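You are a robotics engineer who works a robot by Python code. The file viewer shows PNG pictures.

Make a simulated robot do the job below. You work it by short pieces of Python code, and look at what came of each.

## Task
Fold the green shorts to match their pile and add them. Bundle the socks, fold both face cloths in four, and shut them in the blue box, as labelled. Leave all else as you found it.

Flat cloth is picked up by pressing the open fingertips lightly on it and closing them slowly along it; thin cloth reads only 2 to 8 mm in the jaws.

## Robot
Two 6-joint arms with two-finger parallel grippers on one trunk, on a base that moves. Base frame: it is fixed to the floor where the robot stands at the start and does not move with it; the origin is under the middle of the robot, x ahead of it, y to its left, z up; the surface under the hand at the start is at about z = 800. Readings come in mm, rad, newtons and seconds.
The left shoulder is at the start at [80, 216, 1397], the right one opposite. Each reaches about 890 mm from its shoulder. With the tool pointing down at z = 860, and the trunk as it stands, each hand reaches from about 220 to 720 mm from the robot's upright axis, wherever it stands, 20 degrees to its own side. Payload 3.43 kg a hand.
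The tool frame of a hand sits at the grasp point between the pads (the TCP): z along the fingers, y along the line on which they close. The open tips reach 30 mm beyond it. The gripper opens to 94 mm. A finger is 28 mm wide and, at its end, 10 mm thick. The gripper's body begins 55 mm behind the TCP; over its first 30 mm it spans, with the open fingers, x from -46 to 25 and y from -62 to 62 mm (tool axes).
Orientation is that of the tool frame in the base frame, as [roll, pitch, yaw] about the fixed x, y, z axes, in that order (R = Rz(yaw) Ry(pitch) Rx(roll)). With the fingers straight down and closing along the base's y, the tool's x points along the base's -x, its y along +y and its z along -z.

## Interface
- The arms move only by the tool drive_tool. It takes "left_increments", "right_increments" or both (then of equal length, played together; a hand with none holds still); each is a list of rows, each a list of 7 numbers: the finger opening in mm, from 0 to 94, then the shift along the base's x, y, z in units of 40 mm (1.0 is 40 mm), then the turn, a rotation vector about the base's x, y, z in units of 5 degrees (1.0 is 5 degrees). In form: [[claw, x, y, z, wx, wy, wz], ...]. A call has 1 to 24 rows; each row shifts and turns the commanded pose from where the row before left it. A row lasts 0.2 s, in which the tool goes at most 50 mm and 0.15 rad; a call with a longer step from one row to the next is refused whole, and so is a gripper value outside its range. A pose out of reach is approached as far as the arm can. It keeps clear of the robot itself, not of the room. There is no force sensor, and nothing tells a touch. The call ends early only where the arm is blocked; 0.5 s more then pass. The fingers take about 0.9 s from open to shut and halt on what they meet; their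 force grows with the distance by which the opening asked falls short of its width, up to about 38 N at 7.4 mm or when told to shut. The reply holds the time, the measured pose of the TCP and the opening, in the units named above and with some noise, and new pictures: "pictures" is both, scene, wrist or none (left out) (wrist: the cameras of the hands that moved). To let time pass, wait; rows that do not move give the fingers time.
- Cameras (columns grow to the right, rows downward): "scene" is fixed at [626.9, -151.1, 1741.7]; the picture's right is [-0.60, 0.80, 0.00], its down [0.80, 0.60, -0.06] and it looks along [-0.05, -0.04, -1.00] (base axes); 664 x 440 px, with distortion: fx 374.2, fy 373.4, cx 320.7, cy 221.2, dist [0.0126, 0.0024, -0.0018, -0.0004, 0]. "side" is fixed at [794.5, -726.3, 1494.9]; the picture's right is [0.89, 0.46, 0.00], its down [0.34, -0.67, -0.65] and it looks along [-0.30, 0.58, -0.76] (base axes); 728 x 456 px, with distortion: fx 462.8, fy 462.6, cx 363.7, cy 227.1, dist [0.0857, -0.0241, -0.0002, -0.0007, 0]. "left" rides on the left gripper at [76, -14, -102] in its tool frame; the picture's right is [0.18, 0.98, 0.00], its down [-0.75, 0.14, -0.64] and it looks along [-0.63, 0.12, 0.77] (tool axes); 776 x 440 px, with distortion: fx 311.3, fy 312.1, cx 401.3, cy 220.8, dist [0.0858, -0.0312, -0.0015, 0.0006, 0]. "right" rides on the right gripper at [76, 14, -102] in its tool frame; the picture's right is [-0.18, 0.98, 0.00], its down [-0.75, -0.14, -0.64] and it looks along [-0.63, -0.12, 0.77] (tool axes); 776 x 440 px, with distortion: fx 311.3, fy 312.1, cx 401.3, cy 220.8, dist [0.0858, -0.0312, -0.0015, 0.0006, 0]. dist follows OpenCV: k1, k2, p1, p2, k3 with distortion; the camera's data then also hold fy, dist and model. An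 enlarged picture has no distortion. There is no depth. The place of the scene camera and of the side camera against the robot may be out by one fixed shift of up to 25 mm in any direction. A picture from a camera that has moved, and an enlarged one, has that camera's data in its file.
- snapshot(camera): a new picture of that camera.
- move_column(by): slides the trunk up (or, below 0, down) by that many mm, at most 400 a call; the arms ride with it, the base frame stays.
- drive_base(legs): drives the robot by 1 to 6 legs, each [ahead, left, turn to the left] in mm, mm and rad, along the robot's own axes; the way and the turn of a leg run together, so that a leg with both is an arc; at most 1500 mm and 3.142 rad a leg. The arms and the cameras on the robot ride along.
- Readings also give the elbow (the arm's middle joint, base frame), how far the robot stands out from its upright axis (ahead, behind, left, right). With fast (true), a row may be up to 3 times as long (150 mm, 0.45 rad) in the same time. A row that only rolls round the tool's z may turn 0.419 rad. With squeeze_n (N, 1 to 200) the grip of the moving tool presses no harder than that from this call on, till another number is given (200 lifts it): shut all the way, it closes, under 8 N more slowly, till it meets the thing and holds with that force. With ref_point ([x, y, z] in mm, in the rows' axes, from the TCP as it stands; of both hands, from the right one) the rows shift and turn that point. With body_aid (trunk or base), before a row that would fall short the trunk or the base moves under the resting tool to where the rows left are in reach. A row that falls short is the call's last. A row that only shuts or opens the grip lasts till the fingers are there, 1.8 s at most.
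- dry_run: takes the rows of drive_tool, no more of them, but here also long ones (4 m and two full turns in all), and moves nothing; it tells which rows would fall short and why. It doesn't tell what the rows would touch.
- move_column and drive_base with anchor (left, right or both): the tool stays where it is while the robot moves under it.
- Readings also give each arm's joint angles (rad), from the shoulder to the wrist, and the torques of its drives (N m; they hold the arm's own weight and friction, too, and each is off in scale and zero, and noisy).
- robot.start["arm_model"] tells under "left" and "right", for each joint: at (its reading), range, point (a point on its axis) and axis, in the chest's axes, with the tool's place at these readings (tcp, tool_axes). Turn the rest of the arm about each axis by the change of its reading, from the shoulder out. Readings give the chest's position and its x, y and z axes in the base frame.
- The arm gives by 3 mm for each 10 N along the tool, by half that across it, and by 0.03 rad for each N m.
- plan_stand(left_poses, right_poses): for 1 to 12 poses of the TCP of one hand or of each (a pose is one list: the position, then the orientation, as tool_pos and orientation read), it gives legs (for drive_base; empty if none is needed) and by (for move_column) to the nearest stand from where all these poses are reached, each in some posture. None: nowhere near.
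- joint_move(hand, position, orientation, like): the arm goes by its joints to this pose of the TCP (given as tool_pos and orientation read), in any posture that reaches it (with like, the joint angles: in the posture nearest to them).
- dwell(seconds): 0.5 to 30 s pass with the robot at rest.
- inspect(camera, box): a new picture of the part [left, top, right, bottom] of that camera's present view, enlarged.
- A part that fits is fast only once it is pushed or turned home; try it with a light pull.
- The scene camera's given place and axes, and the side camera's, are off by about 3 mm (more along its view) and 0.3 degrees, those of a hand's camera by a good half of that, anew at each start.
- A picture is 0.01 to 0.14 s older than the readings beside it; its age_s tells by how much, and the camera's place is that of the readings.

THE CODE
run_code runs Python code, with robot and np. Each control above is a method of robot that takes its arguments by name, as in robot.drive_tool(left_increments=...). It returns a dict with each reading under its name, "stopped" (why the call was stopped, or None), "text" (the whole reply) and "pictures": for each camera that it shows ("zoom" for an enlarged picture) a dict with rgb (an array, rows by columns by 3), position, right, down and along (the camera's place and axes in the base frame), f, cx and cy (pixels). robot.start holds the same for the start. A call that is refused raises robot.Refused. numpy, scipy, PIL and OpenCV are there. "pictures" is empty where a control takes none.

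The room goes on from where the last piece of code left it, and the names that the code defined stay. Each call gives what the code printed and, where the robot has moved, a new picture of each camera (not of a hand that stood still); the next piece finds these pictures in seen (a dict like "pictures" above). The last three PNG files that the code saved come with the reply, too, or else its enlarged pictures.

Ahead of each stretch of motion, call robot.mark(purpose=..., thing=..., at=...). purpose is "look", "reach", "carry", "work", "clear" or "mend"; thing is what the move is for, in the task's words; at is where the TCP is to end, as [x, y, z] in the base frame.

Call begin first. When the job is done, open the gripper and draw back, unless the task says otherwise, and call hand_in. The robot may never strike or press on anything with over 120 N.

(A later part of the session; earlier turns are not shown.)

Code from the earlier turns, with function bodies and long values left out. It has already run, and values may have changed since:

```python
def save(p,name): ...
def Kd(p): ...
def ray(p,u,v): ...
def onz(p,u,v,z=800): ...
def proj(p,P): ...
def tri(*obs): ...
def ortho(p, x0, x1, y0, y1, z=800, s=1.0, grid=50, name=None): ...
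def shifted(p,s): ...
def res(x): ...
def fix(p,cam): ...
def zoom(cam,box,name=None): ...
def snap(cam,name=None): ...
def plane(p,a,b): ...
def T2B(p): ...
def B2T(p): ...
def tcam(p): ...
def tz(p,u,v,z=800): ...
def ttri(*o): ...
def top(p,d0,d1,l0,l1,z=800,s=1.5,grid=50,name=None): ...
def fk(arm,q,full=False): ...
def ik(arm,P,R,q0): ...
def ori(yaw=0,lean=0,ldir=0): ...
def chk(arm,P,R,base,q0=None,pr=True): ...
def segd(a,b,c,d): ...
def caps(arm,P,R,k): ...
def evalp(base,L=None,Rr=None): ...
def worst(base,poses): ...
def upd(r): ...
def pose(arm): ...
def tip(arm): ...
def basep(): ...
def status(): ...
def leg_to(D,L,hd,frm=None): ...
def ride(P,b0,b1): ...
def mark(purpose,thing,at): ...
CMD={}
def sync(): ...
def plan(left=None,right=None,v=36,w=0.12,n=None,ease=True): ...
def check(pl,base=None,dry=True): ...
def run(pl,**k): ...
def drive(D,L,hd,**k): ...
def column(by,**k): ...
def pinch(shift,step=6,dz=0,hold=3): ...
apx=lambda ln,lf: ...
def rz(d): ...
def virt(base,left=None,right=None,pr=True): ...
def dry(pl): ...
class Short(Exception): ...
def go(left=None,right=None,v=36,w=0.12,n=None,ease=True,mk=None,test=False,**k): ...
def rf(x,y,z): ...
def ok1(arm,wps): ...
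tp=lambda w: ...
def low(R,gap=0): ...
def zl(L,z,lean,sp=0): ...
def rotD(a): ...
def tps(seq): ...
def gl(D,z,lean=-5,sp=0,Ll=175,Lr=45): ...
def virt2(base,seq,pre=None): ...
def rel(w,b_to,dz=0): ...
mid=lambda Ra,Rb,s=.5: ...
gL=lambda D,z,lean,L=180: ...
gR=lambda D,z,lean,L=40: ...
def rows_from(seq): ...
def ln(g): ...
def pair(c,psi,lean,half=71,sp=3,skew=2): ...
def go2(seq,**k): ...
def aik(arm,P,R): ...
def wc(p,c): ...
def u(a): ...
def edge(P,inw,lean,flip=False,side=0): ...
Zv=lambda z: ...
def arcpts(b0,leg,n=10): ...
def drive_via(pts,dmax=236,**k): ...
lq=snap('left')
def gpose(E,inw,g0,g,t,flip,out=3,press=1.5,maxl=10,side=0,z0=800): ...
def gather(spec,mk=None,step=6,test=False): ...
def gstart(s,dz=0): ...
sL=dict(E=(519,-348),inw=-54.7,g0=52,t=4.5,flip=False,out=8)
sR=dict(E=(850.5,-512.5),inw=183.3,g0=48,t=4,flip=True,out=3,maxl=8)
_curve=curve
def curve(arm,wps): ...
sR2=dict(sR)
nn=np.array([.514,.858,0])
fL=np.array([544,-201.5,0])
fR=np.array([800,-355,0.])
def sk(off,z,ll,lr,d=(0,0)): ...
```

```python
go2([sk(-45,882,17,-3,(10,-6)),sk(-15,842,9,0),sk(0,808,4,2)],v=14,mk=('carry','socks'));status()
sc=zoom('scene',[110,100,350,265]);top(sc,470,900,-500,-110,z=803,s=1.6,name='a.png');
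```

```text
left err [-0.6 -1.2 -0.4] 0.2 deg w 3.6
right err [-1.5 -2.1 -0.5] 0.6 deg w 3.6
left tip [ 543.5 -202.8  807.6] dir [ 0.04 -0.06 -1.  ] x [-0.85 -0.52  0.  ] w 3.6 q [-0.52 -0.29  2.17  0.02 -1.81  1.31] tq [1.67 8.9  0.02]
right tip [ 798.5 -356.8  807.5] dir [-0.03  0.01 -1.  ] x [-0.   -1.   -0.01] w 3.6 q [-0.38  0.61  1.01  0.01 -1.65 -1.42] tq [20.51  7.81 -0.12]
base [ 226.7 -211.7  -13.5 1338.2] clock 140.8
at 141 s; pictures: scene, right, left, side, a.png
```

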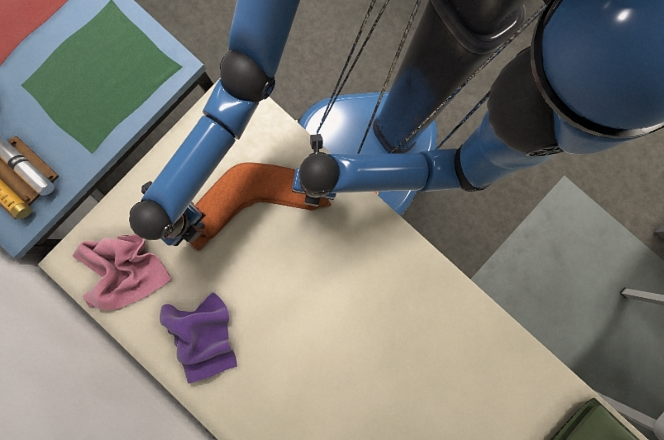

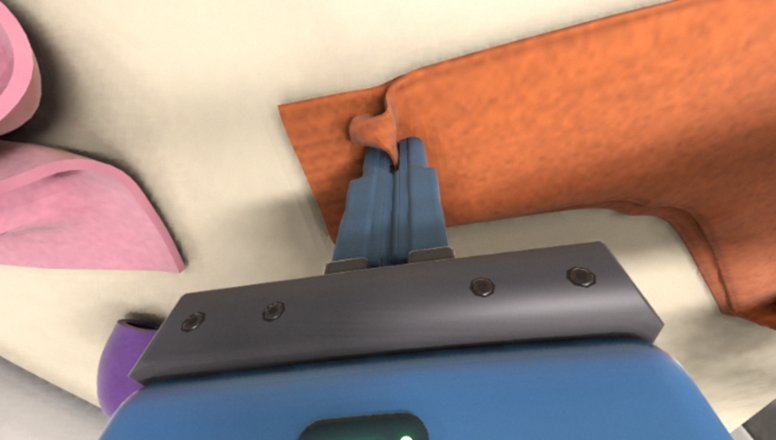

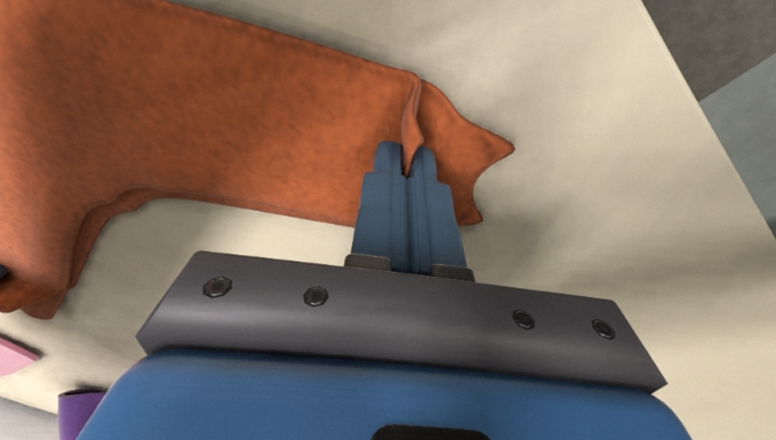

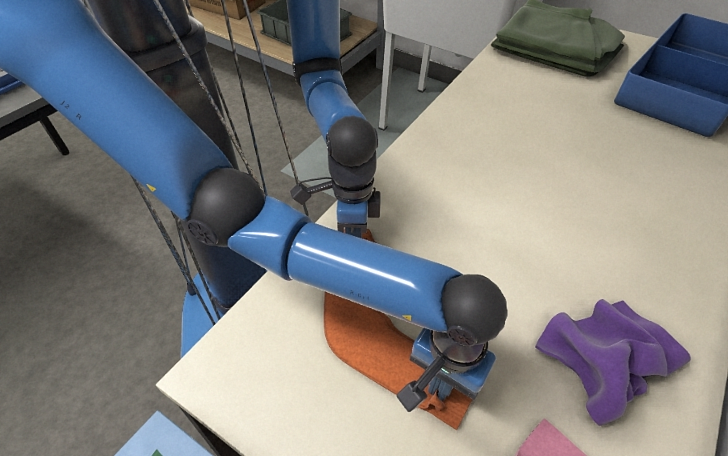

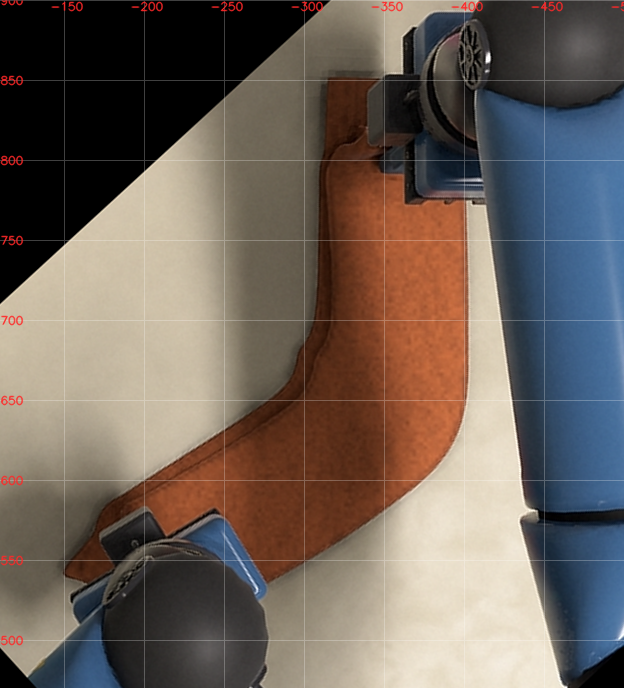

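```python
a0,b0=sk(5,807,3,1)
a1=edge(a0[0]-25*u(-58.5)+Zv(3),-58.5,0)+(54,);b1=edge(b0[0]+25*u(0)+Zv(4),179.5,-2,True)+(54,)
go(left=[a0,a1],right=[b0,b1],v=10,mk=('clear','socks'));status()
zoom('left',[250,20,600,280],'b.png');zoom('right',[220,40,570,290],'c.png');
```

```text
left err [-0.4 -1.9  0. ] 0.1 deg w 53.6
right err [-1.2 -1.8  0.1] 0.2 deg w 54.4
left tip [ 533.1 -177.8  810. ] dir [-0. -0. -1.] x [-0.85 -0.52  0.  ] w 53.6 q [-0.48 -0.31  2.2   0.   -1.89  1.27] tq [ 2.33  7.93 -0.14]
right tip [ 826.4 -352.5  811.1] dir [ 0.03 -0.   -1.  ] x [-0. -1.  0.] w 54.4 q [-0.39  0.66  0.93 -0.   -1.56 -1.41] tq [21.69  7.67 -0.12]
base [ 226.5 -211.9  -13.5 1338.2] clock 142.3
at 142 s; pictures: scene, right, left, side, b.png, c.png
```

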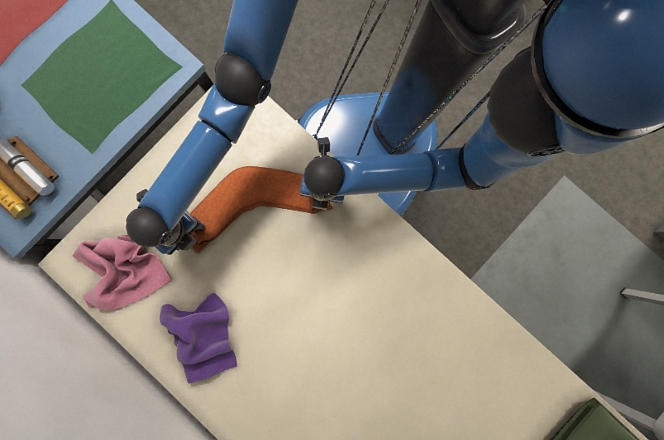

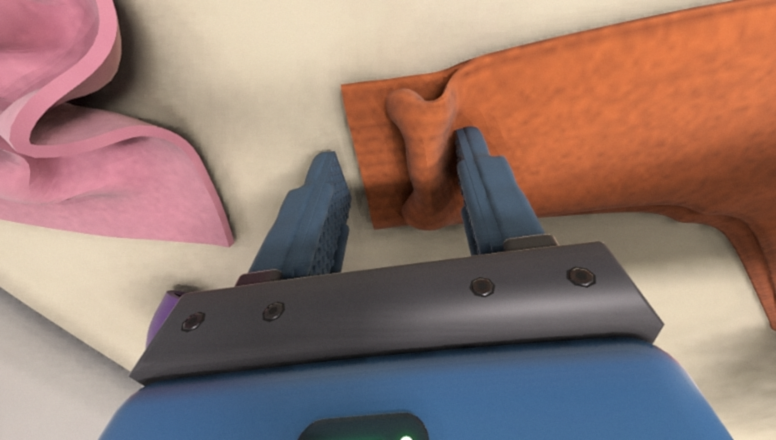

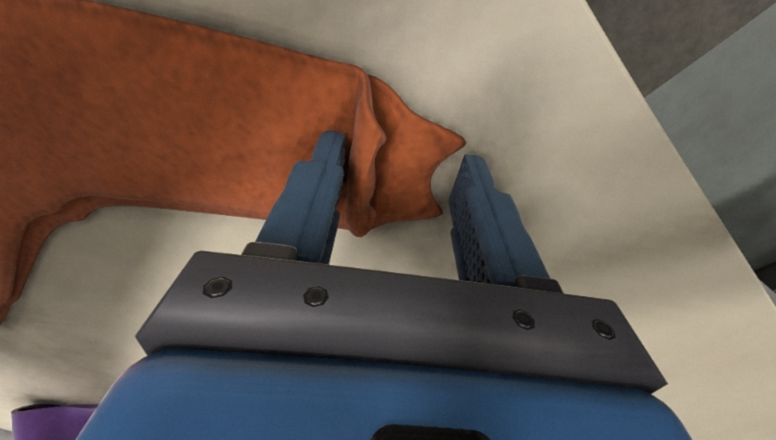

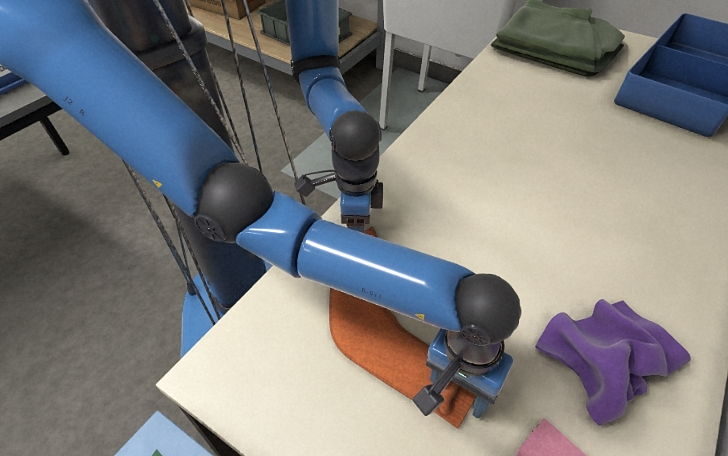

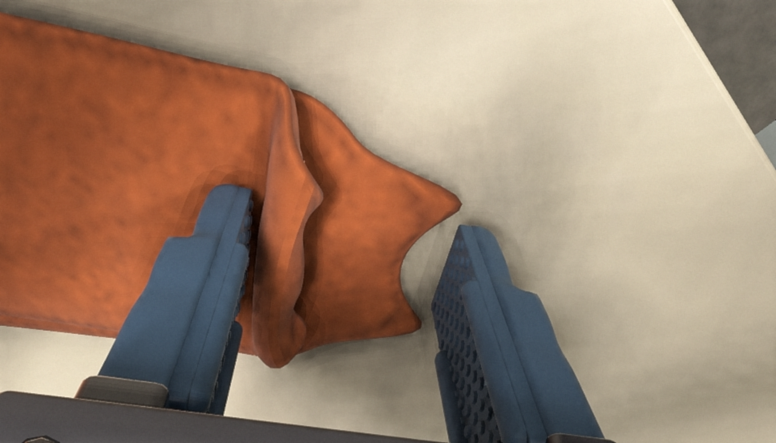

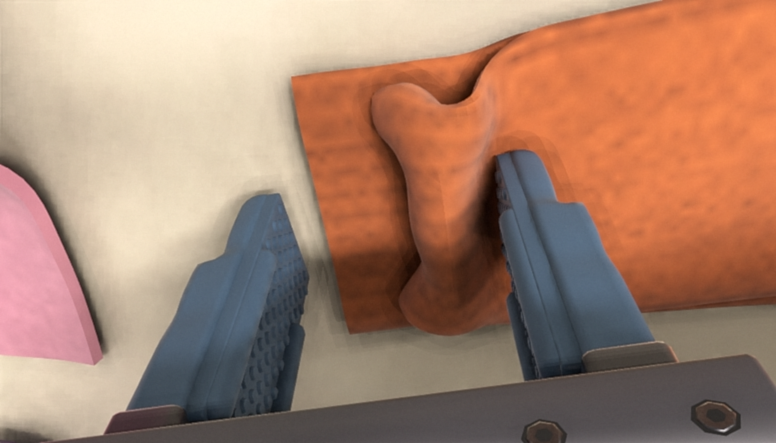

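```python
sL=dict(E=(524.5,-167),inw=-58.5,g0=54,t=4.5,flip=False,out=8,gend=9)
go(left=[gstart(sL)],v=8,mk=('reach','socks'))
gather({'left':sL},mk=('work','socks'));status()
zoom('left',[250,20,600,280],'b.png');
```

```text
left err [-0.9 -1.3  2.6] 0.2 deg w 53.6
left err [-0.6 -1.4  2.5] 0.2 deg w 5.2
left tip [ 545.6 -203.9  803.3] dir [ 0.09 -0.15 -0.98] x [-0.85 -0.52  0.  ] w 5.2 q [-0.48 -0.35  2.19  0.05 -1.67  1.28] tq [ 0.32  6.43 -0.04]
right tip [ 826.4 -352.6  810.8] dir [ 0.03 -0.   -1.  ] x [-0. -1.  0.] w 54.4 q [-0.39  0.66  0.93 -0.   -1.56 -1.41] tq [22.28  7.34  0.03]
base [ 226.3 -211.6  -13.5 1338.2] clock 146.2
at 146 s; pictures: scene, left, side, b.png
```

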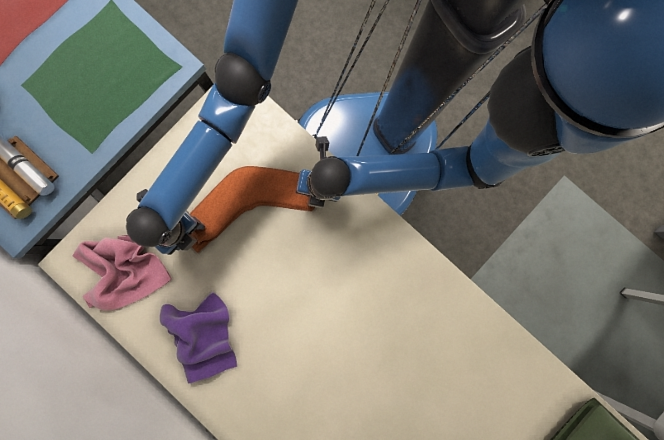

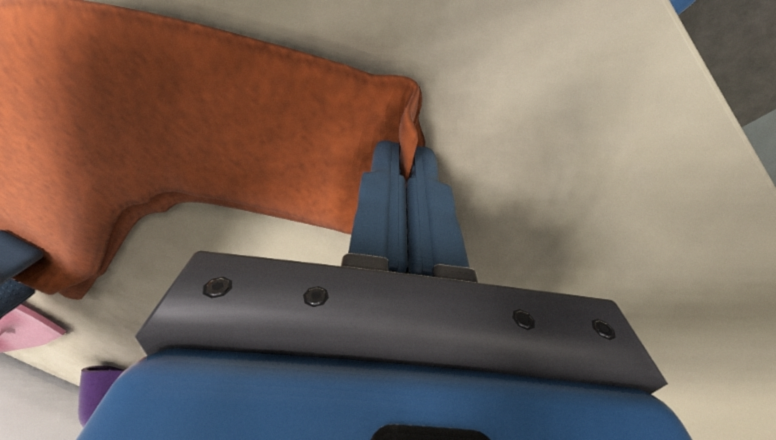

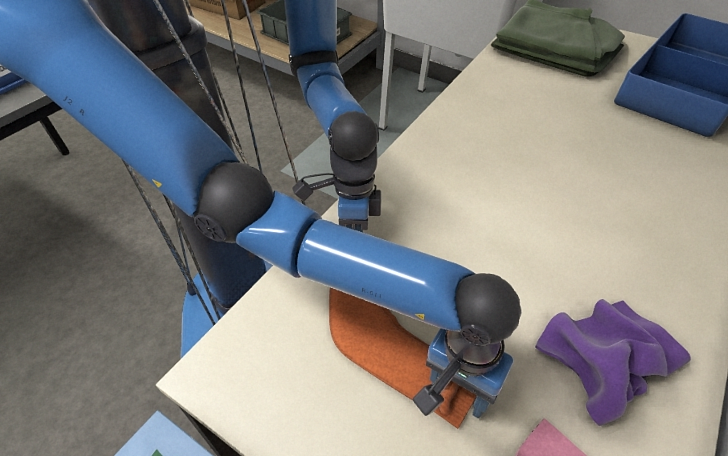

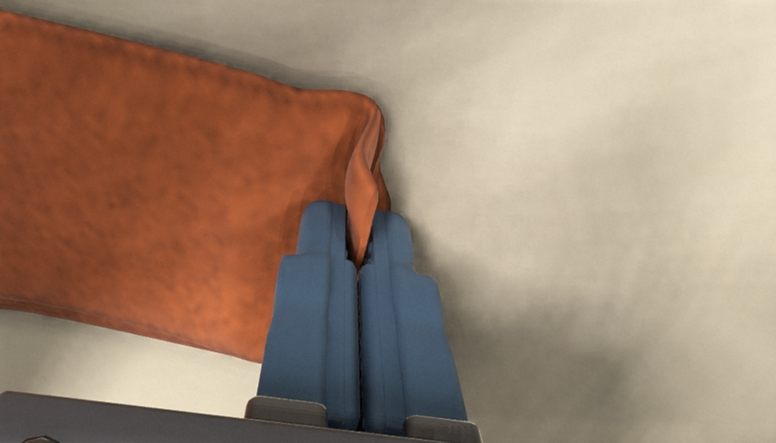

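```python
f=u(-58.5);toe0=np.array([524.5,-167,0])
fp=lambda s,z,lean:edge(toe0+s*f+Zv(z),-58.5,lean)
go(left=[fp(60,838,12),fp(98,858,10)],v=14,mk=('work','socks'));status()
zoom('left',[200,0,620,290],'b.png');zoom('side',[290,190,430,330],'c.png');zoom('right',[560,100,776,400],'a.png');
```

```text
left err [-0.7 -1.8 -0.2] 0.2 deg w 5.2
left tip [ 575.1 -252.4  857.8] dir [ 0.09 -0.15 -0.98] x [-0.85 -0.52 -0.  ] w 5.2 q [-0.55 -0.15  2.21  0.04 -1.88  1.35] tq [4.09 8.67 0.23]
right tip [ 826.7 -352.5  810.6] dir [ 0.03 -0.   -1.  ] x [-0. -1.  0.] w 54.4 q [-0.39  0.66  0.93 -0.   -1.56 -1.41] tq [22.36  7.37  0.09]
base [ 226.8 -211.7  -13.5 1338.2] clock 149.4
at 149 s; pictures: scene, left, side, b.png, c.png, a.png
```

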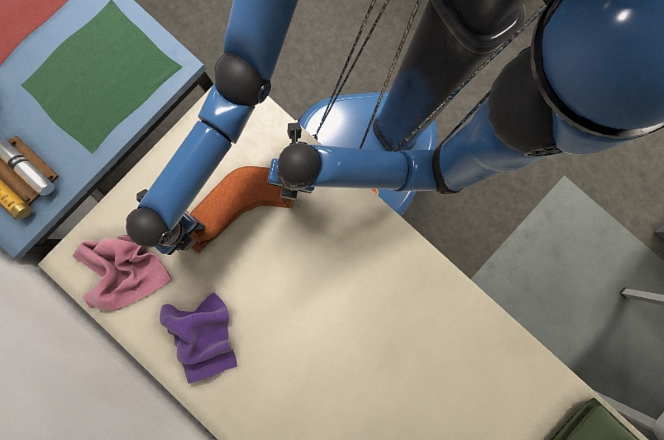

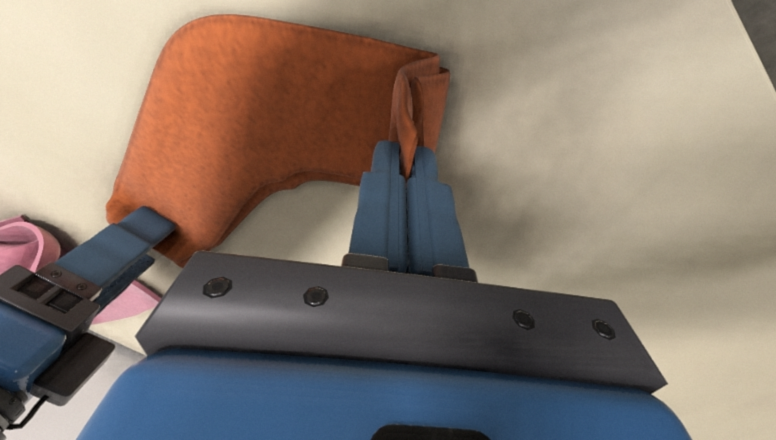

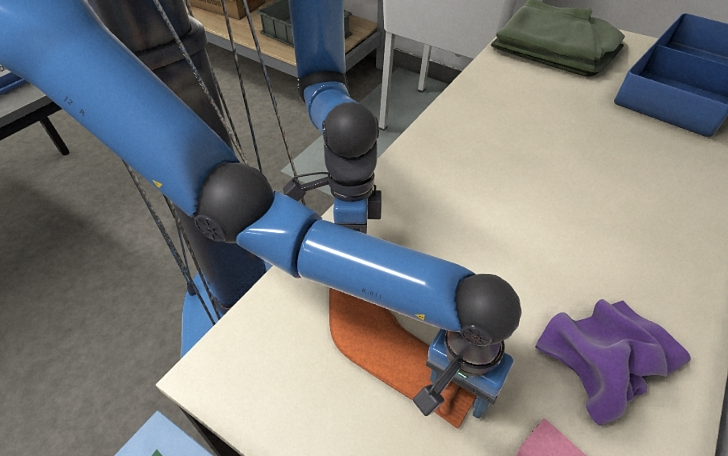

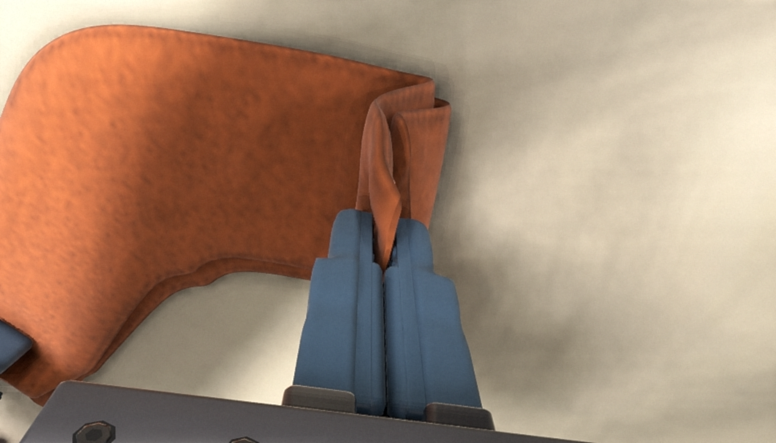

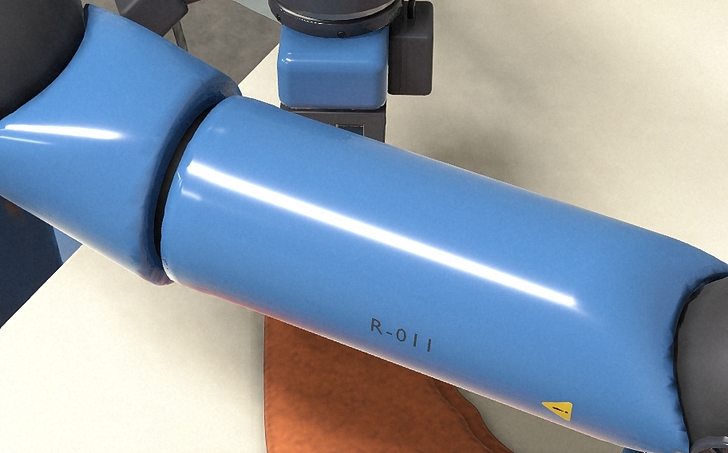

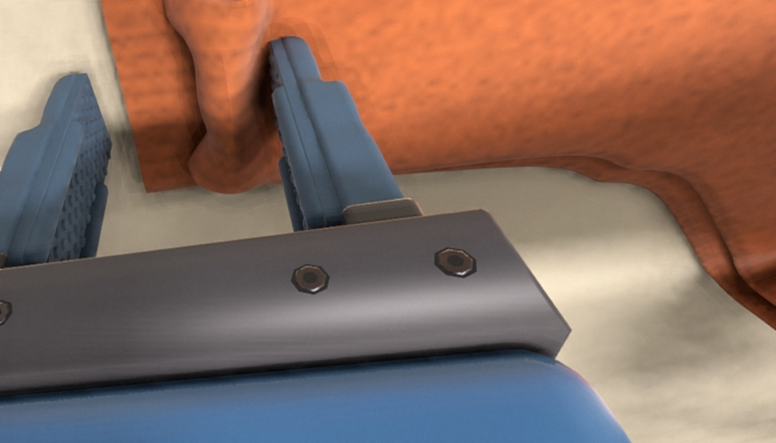

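```python
go(left=[fp(138,842,0),fp(160,812,-10)],v=14,mk=('work','socks'))
go(left=[fp(174,815,-8)+(30,),fp(176,838,0)+(40,),fp(135,856,8)+(44,)],v=14,mk=('clear','socks'));status()
lq=snap('left');top(lq,520,720,-420,-180,z=806,s=3,grid=20,name='a.png');
```

```text
rows 8 {'lreach': 116, 'lq6': -4, 'laz': 57, 'lelb': 97, 'rreach': 41, 'rq6': 90, 'raz': 103, 'relb': 197, 'clr': -80}
left hand would fall short: row 6, 7, 8 (row 6: joint 5 at its end (1 is at the shoulder); short by 13.0 mm and 0.07 rad; the last pose is in reach with the trunk moved by 100.0 mm; with body_aid the robot looks for a place from which the rows are in reach)
Traceback (most recent call last):
  File "code79", line 2, in <module>
    go(left=[fp(138,842,0),fp(160,812,-10)],v=14,mk=('work','socks'))
    ~~^^^^^^^^^^^^^^^^^^^^^^^^^^^^^^^^^^^^^^^^^^^^^^^^^^^^^^^^^^^^^^^
  File "code24", line 30, in go
    if not ok and not test: raise Short()
                            ^^^^^^^^^^^^^
Short
at 149 s; pictures: scene, side
```

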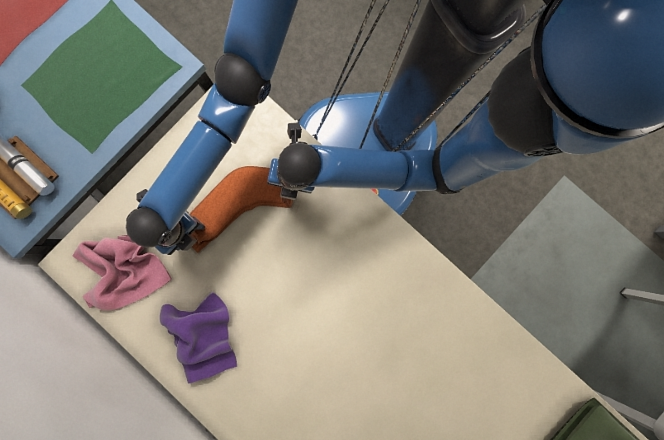

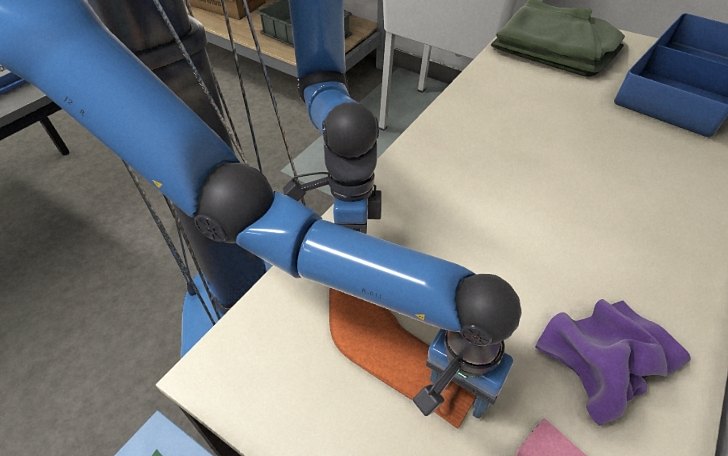

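```python
def clr_of(pl):
    N=len(next(iter(pl.values()))['rows'])
    return worst(basep(),[tuple((pl[a]['P'][i],pl[a]['R'][i]) if a in pl else CMD[a] for a in('left','right')) for i in range(N+1)])[1]
def go(left=None,right=None,v=36,w=0.12,n=None,ease=True,mk=None,test=False,minclr=-12,**k):
    pl=plan(left,right,v,w,n,ease);ok,t=dry(pl);m=clr_of(pl)
    if m['clr']<minclr or min(m['lelb'],m['relb'])<0: ok=False;t='MODEL: too close. '+t
    if test or not ok:
        print(m,t[:600])
        if not ok and not test: raise Short()
        return ok
    if mk: mark(mk[0],mk[1],pl[mk[2] if len(mk)>2 else next(iter(pl))]['P'][-1])
    if not run(pl,**k): raise Short()
    return True
print(worst(basep(),[(CMD['left'],CMD['right'])])[1])
go(right=[([826,-356,850],ori(89.5,3,0)),([800,-470,890],ori(80,8,-10)),([760,-570,900],ori(70,10,-15))],v=36,mk=('clear','socks'),minclr=-30)
go(left=[fp(138,842,4),fp(160,812,-2)],v=14,mk=('work','socks'))
go(left=[fp(174,815,-2)+(30,),fp(176,838,4)+(40,),fp(135,856,9)+(44,)],v=14,mk=('clear','socks'));status()
lq=snap('left');top(lq,520,720,-420,-180,z=806,s=3,grid=20,name='a.png');
```

```text
{'lreach': 116, 'lq6': 24, 'laz': 73, 'lelb': 200, 'rreach': 41, 'rq6': 90, 'raz': 103, 'relb': 197, 'clr': 38}
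right err [-1.5 -1.7 -0.4] 0.2 deg w 54.4
left err [-0.4 -1.6  0.6] 0.2 deg w 4.8
left err [-0.5 -2.  -0.2] 0.1 deg w 44.0
left tip [ 594.6 -284.1  855.8] dir [ 0.08 -0.13 -0.99] x [-0.85 -0.52  0.  ] w 44.0 q [-0.57 -0.04  2.09  0.04 -1.9   1.37] tq [6.6  7.85 0.08]
right tip [ 759.  -571.8  899.6] dir [ 0.17 -0.05 -0.98] x [-0.34 -0.94 -0.01] w 54.4 q [ 0.02  0.42  1.62 -0.   -1.86 -1.48] tq [17.91  7.61  0.17]
base [ 226.7 -211.8  -13.5 1338.2] clock 156.5
at 157 s; pictures: scene, right, left, side, a.png
```

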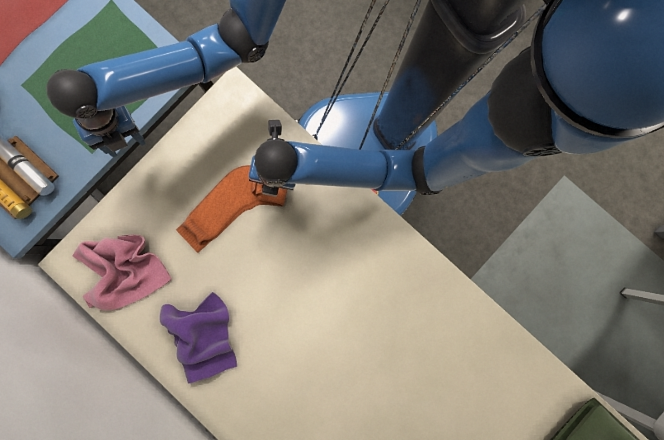

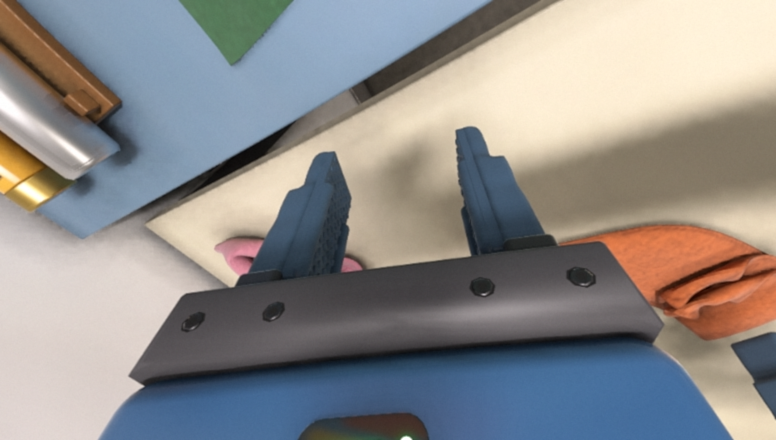

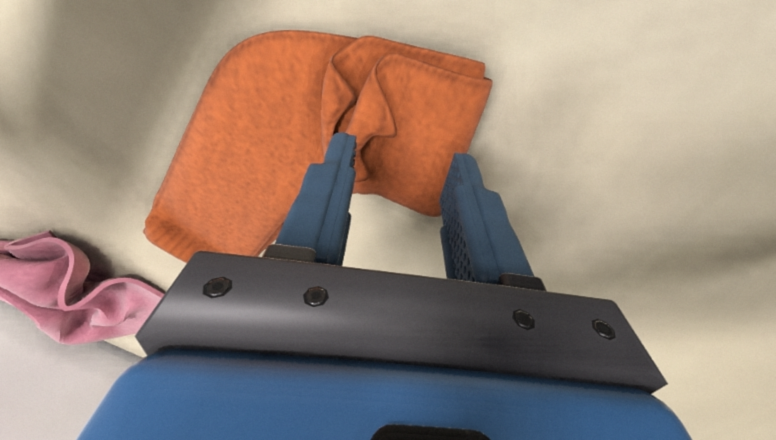

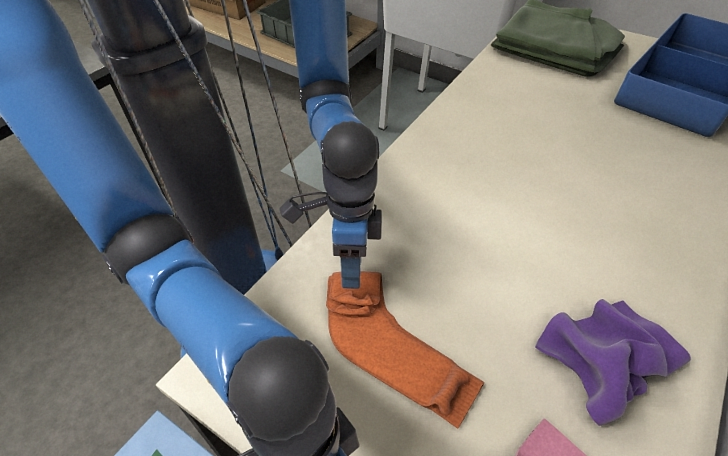

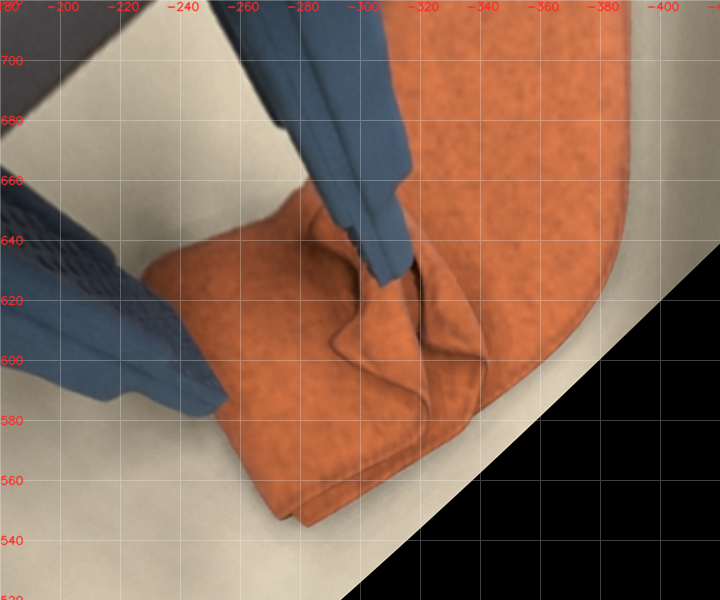

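```python
sL=dict(E=(587,-250),inw=-61,g0=40,t=9,flip=False,out=5,gend=14,maxl=20,press=1.2)
go(left=[gstart(sL,20),gstart(sL)],v=16,mk=('reach','socks'))
gather({'left':sL},mk=('work','socks'));status()
zoom('left',[200,0,620,290],'b.png');
```

```text
left err [-0.2 -1.8  2.2] 0.2 deg w 40.0
left err [ 0.5 -2.5  2.8] 0.4 deg w 6.8
left tip [ 601.  -277.2  806.2] dir [ 0.16 -0.31 -0.94] x [-0.88 -0.48  0.  ] w 6.8 q [-0.49 -0.2   2.05  0.12 -1.51  1.25] tq [ 1.49  5.69 -0.41]
right tip [ 758.7 -571.7  899.8] dir [ 0.17 -0.05 -0.98] x [-0.34 -0.94 -0.01] w 54.4 q [ 0.02  0.42  1.62 -0.   -1.86 -1.48] tq [18.02  7.6   0.22]
base [ 226.2 -211.8  -13.5 1338.2] clock 160.7
at 161 s; pictures: scene, left, side, b.png
```

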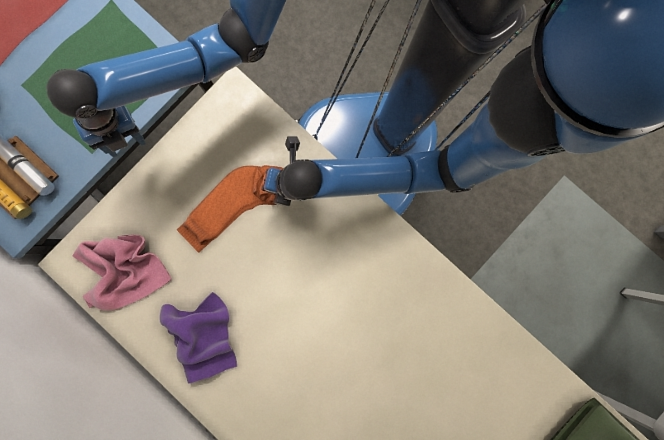

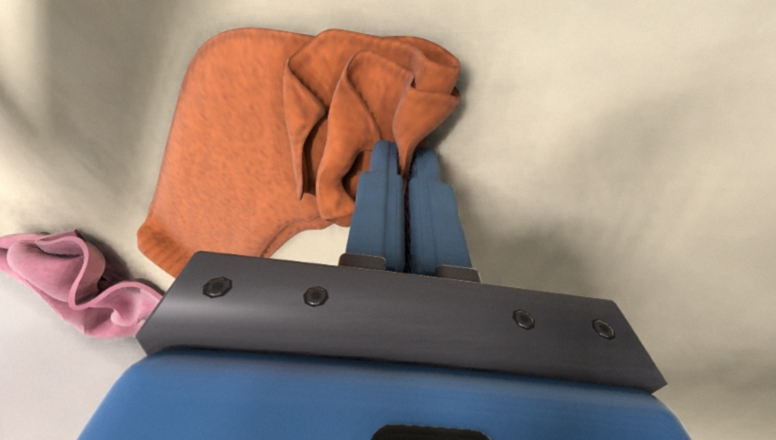

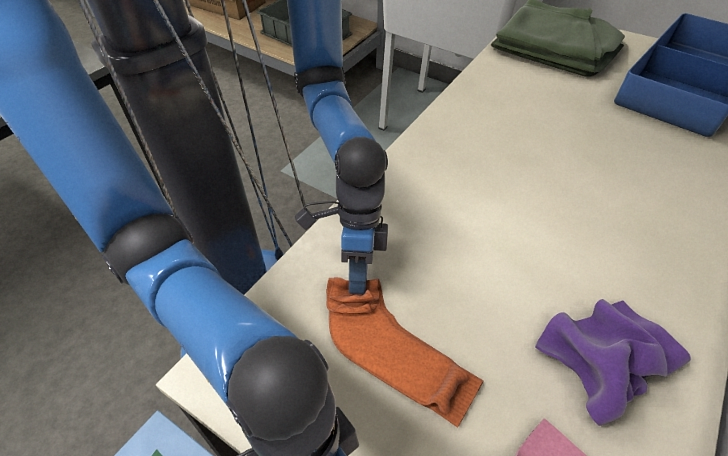

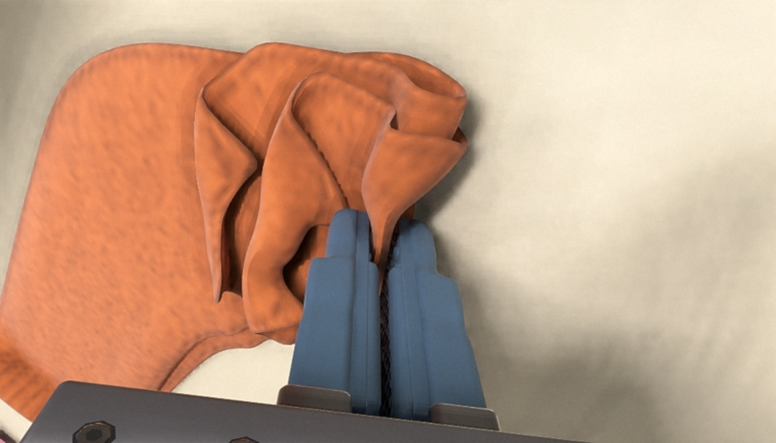

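```python
go(left=[edge([615,-286,842],-52,16),edge([655,-309,866],-32,10),edge([698,-335,848],-10,4),edge([717,-346,818],0,-2)],v=14,mk=('work','socks'));status()
zoom('left',[200,0,620,290],'b.png');zoom('side',[310,270,510,440],'c.png');
```

```text
left err [-0.1 -1.2 -0.4] 0.4 deg w 6.4
left tip [ 717.  -347.1  817.6] dir [-0.03  0.   -1.  ] x [-0. -1. -0.] w 6.4 q [-0.49  0.4   1.39  0.02 -1.82  2.3 ] tq [12.79  7.81  0.09]
right tip [ 758.8 -571.7  899.8] dir [ 0.17 -0.05 -0.98] x [-0.34 -0.94 -0.01] w 54.4 q [ 0.02  0.42  1.62 -0.   -1.86 -1.48] tq [17.97  7.21  0.22]
base [ 226.3 -211.8  -13.5 1338.2] clock 165.2
at 166 s; pictures: scene, left, side, b.png, c.png
```

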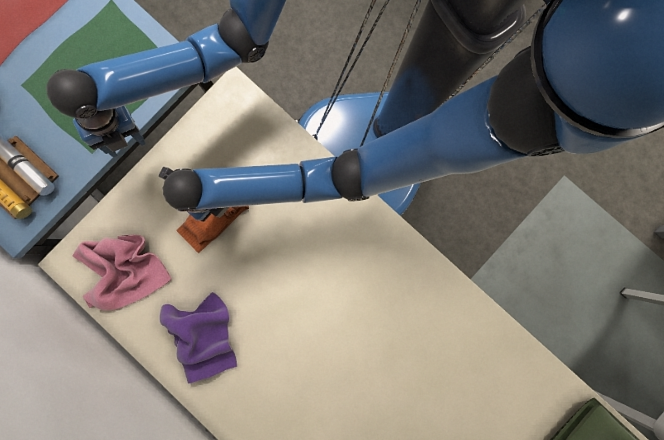

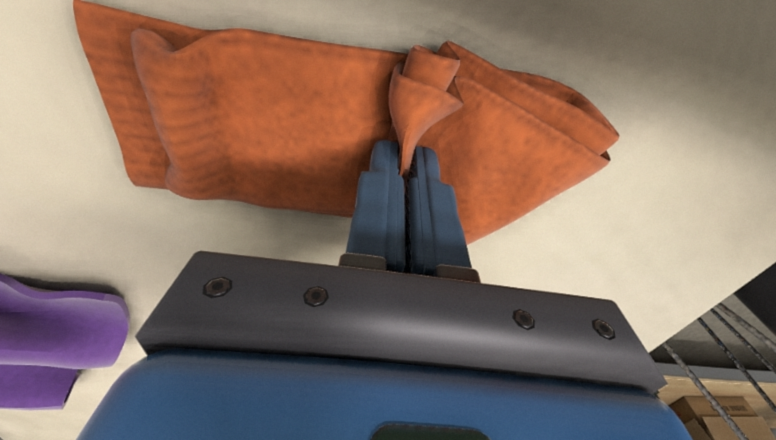

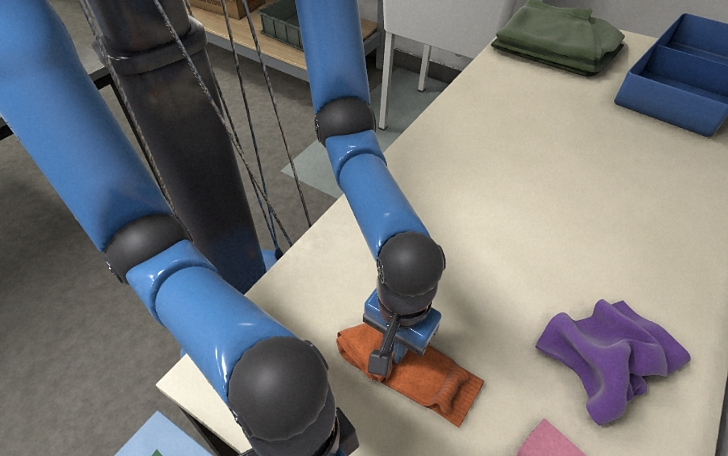

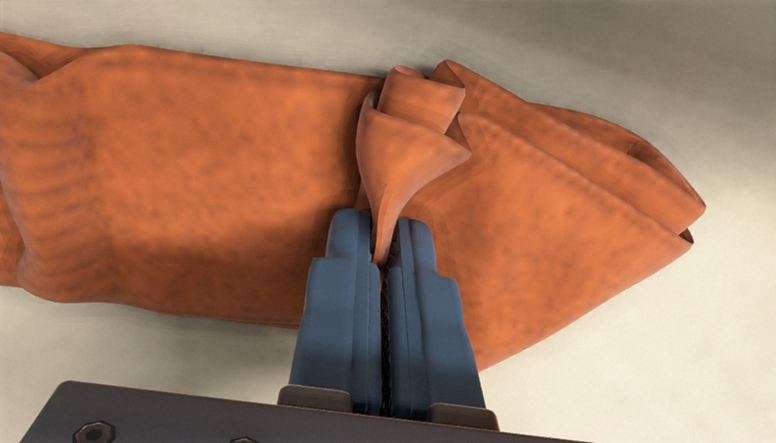

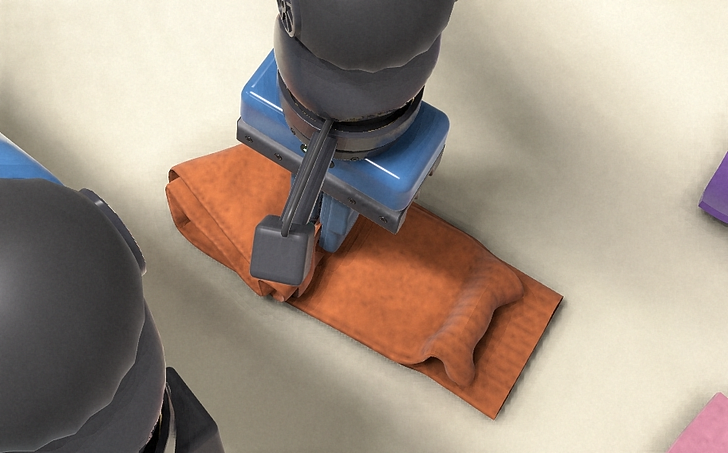

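```python
go(left=[edge([730,-346,821],0,0)+(30,),edge([728,-345,850],-4,4)+(40,),edge([670,-338,870],-25,10)+(44,)],v=16,mk=('clear','socks'));status()
lq=snap('left');top(lq,580,880,-440,-240,z=812,s=2.6,grid=20,name='a.png');
sd=zoom('side',[310,270,510,440],'c.png');top(sd,580,880,-440,-240,z=812,s=2.6,grid=20,name='b.png');
```

```text
left err [ 0.5 -1.2 -0.3] 0.2 deg w 44.4
left tip [ 670.4 -339.3  869.7] dir [ 0.16 -0.08 -0.98] x [-0.42 -0.91  0.  ] w 44.4 q [-0.59  0.21  1.83 -0.07 -1.88  1.93] tq [10.37  8.32  0.07]
right tip [ 759.1 -571.9  899.6] dir [ 0.17 -0.05 -0.98] x [-0.34 -0.94 -0.01] w 54.4 q [ 0.02  0.42  1.62 -0.   -1.86 -1.48] tq [17.42  7.66  0.18]
base [ 226.7 -211.9  -13.5 1338.2] clock 169.7
at 170 s; pictures: scene, left, side, a.png, c.png, b.png
```

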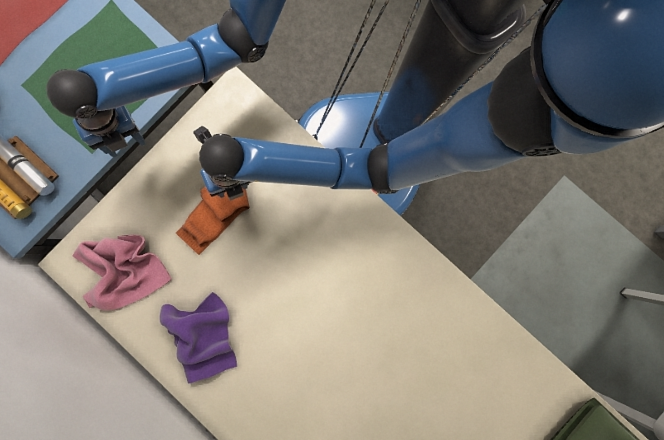

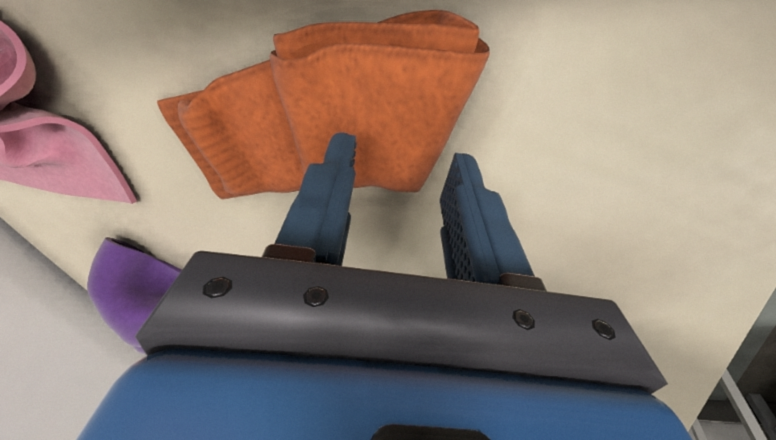

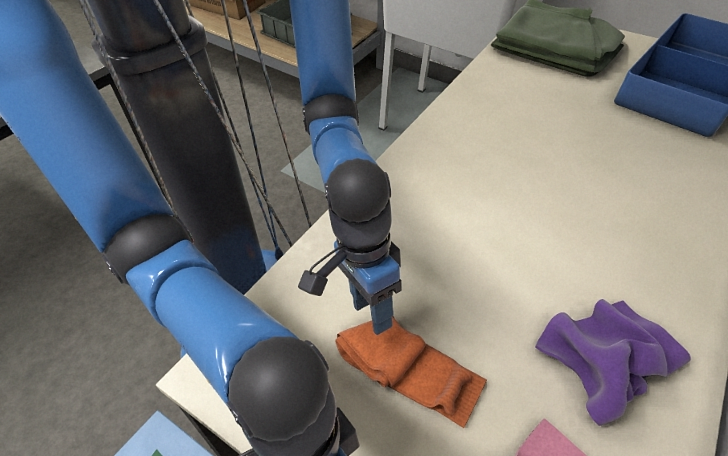

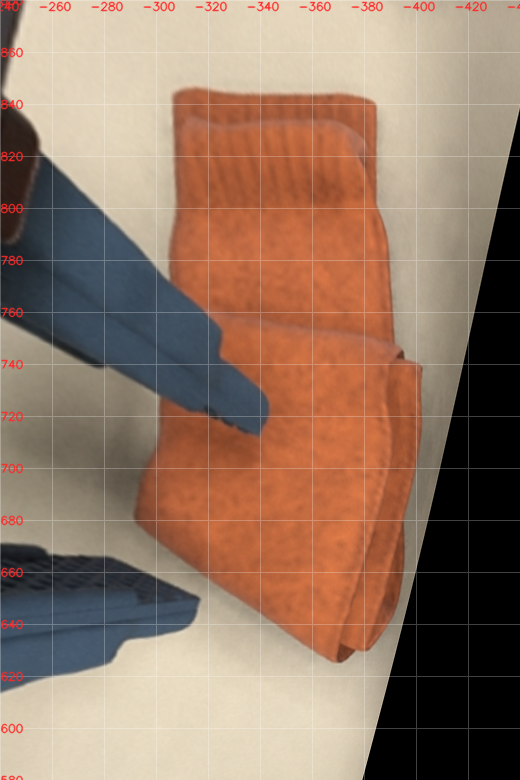

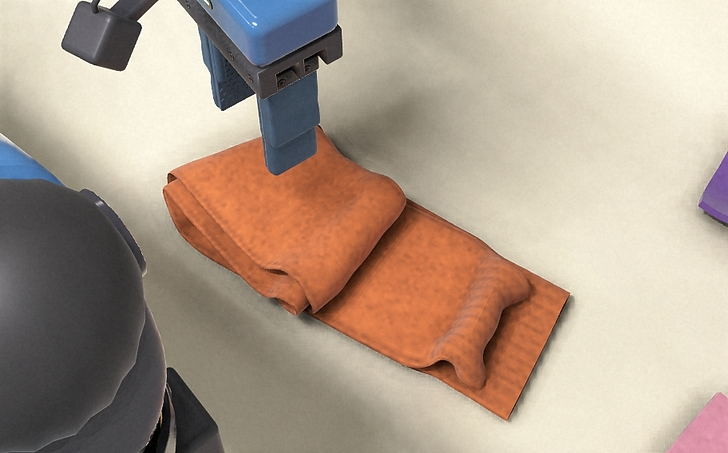

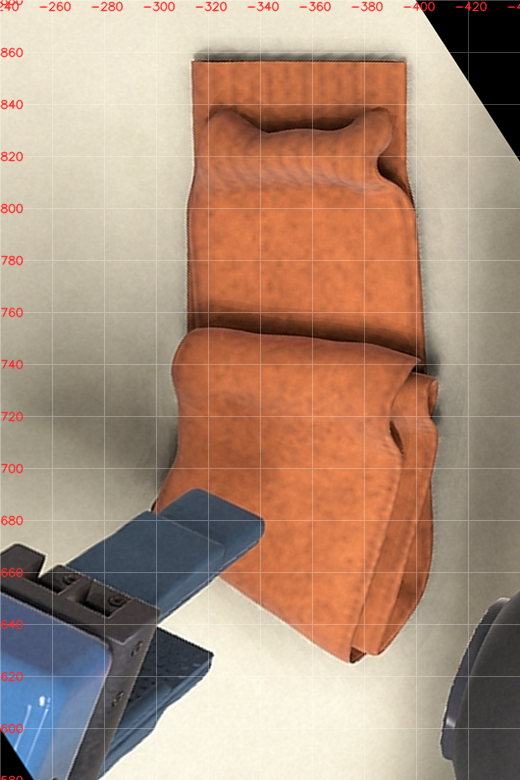

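```python
sL=dict(E=(652,-335),inw=-30,g0=44,t=10,flip=False,out=8,gend=14,maxl=20,press=1.2)
go(left=[gstart(sL,24),gstart(sL)],v=16,mk=('reach','socks'))
gather({'left':sL},mk=('work','socks'));status()
zoom('side',[310,270,510,440],'c.png');
```

```text
left err [ 0.3 -1.7  2.5] 0.4 deg w 44.4
left err [ 0.1 -1.9  3.9] 0.5 deg w 7.2
left tip [ 677.4 -351.5  807.8] dir [ 0.3  -0.18 -0.94] x [-0.5  -0.87  0.  ] w 7.2 q [-0.62  0.09  1.75 -0.11 -1.5   1.9 ] tq [ 5.61  4.87 -0.12]
right tip [ 758.2 -571.6  900.2] dir [ 0.17 -0.05 -0.98] x [-0.34 -0.94 -0.01] w 54.4 q [ 0.02  0.42  1.62 -0.   -1.86 -1.48] tq [17.9   6.76  0.15]
base [ 225.4 -211.5  -13.5 1338.2] clock 173.7
at 174 s; pictures: scene, left, side, c.png
```

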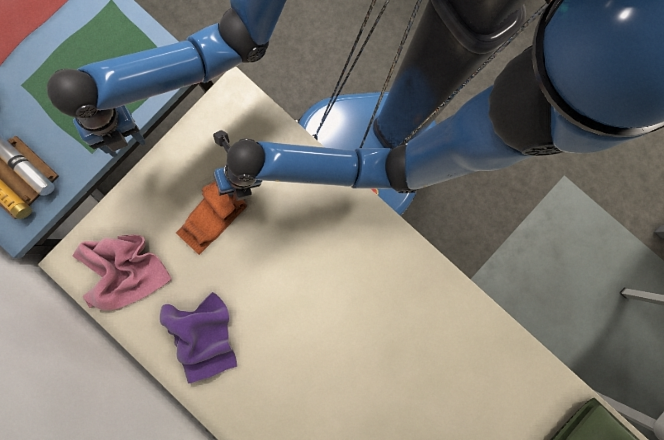

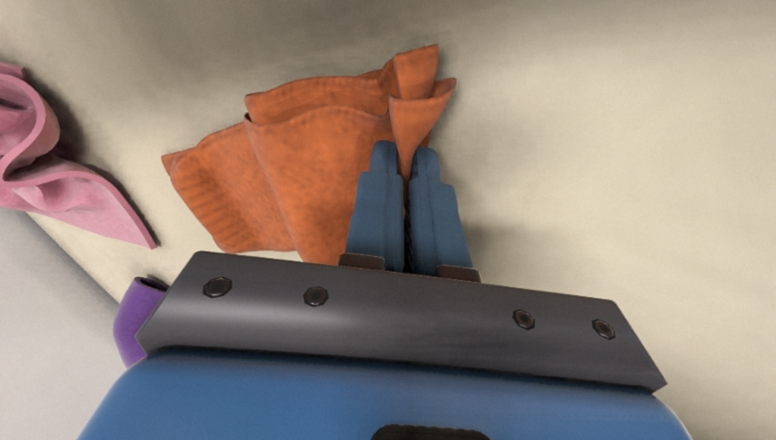

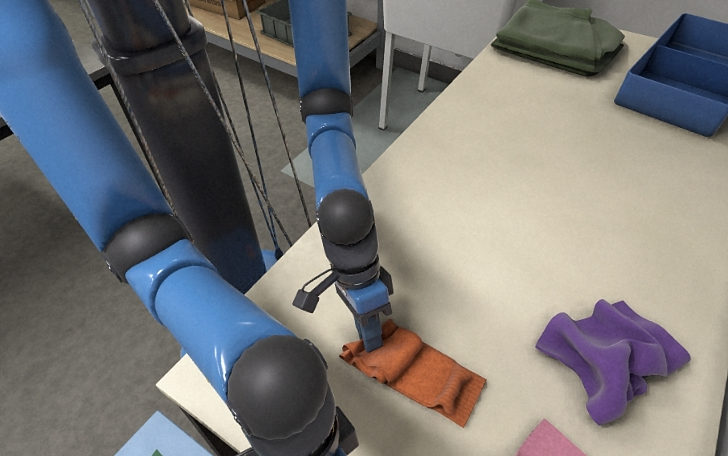

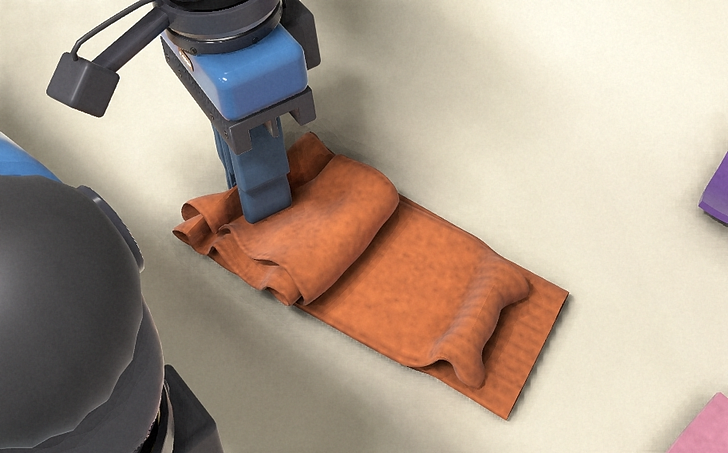

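```python
go(left=[edge([696,-351,850],-22,16),edge([745,-351,877],0,9),edge([795,-351,860],16,3),edge([815,-351,826],24,-3)],v=13,mk=('work','socks'));status()
zoom('left',[200,0,620,290],'b.png');zoom('side',[330,290,530,456],'c.png');
```

```text
left err [ 0.3 -1.2  0.3] 0.2 deg w 6.8
left tip [ 815.3 -352.3  826.3] dir [-0.05 -0.02 -1.  ] x [ 0.41 -0.91  0.  ] w 6.8 q [-0.37  0.67  0.97  0.05 -1.66  2.6 ] tq [15.22  8.54 -0.01]
right tip [ 759.1 -571.7  899.6] dir [ 0.17 -0.05 -0.98] x [-0.34 -0.94 -0.01] w 54.4 q [ 0.02  0.42  1.62 -0.   -1.86 -1.48] tq [18.25  7.19  0.19]
base [ 226.8 -211.7  -13.4 1338.2] clock 178.0
at 178 s; pictures: scene, left, side, b.png, c.png
```

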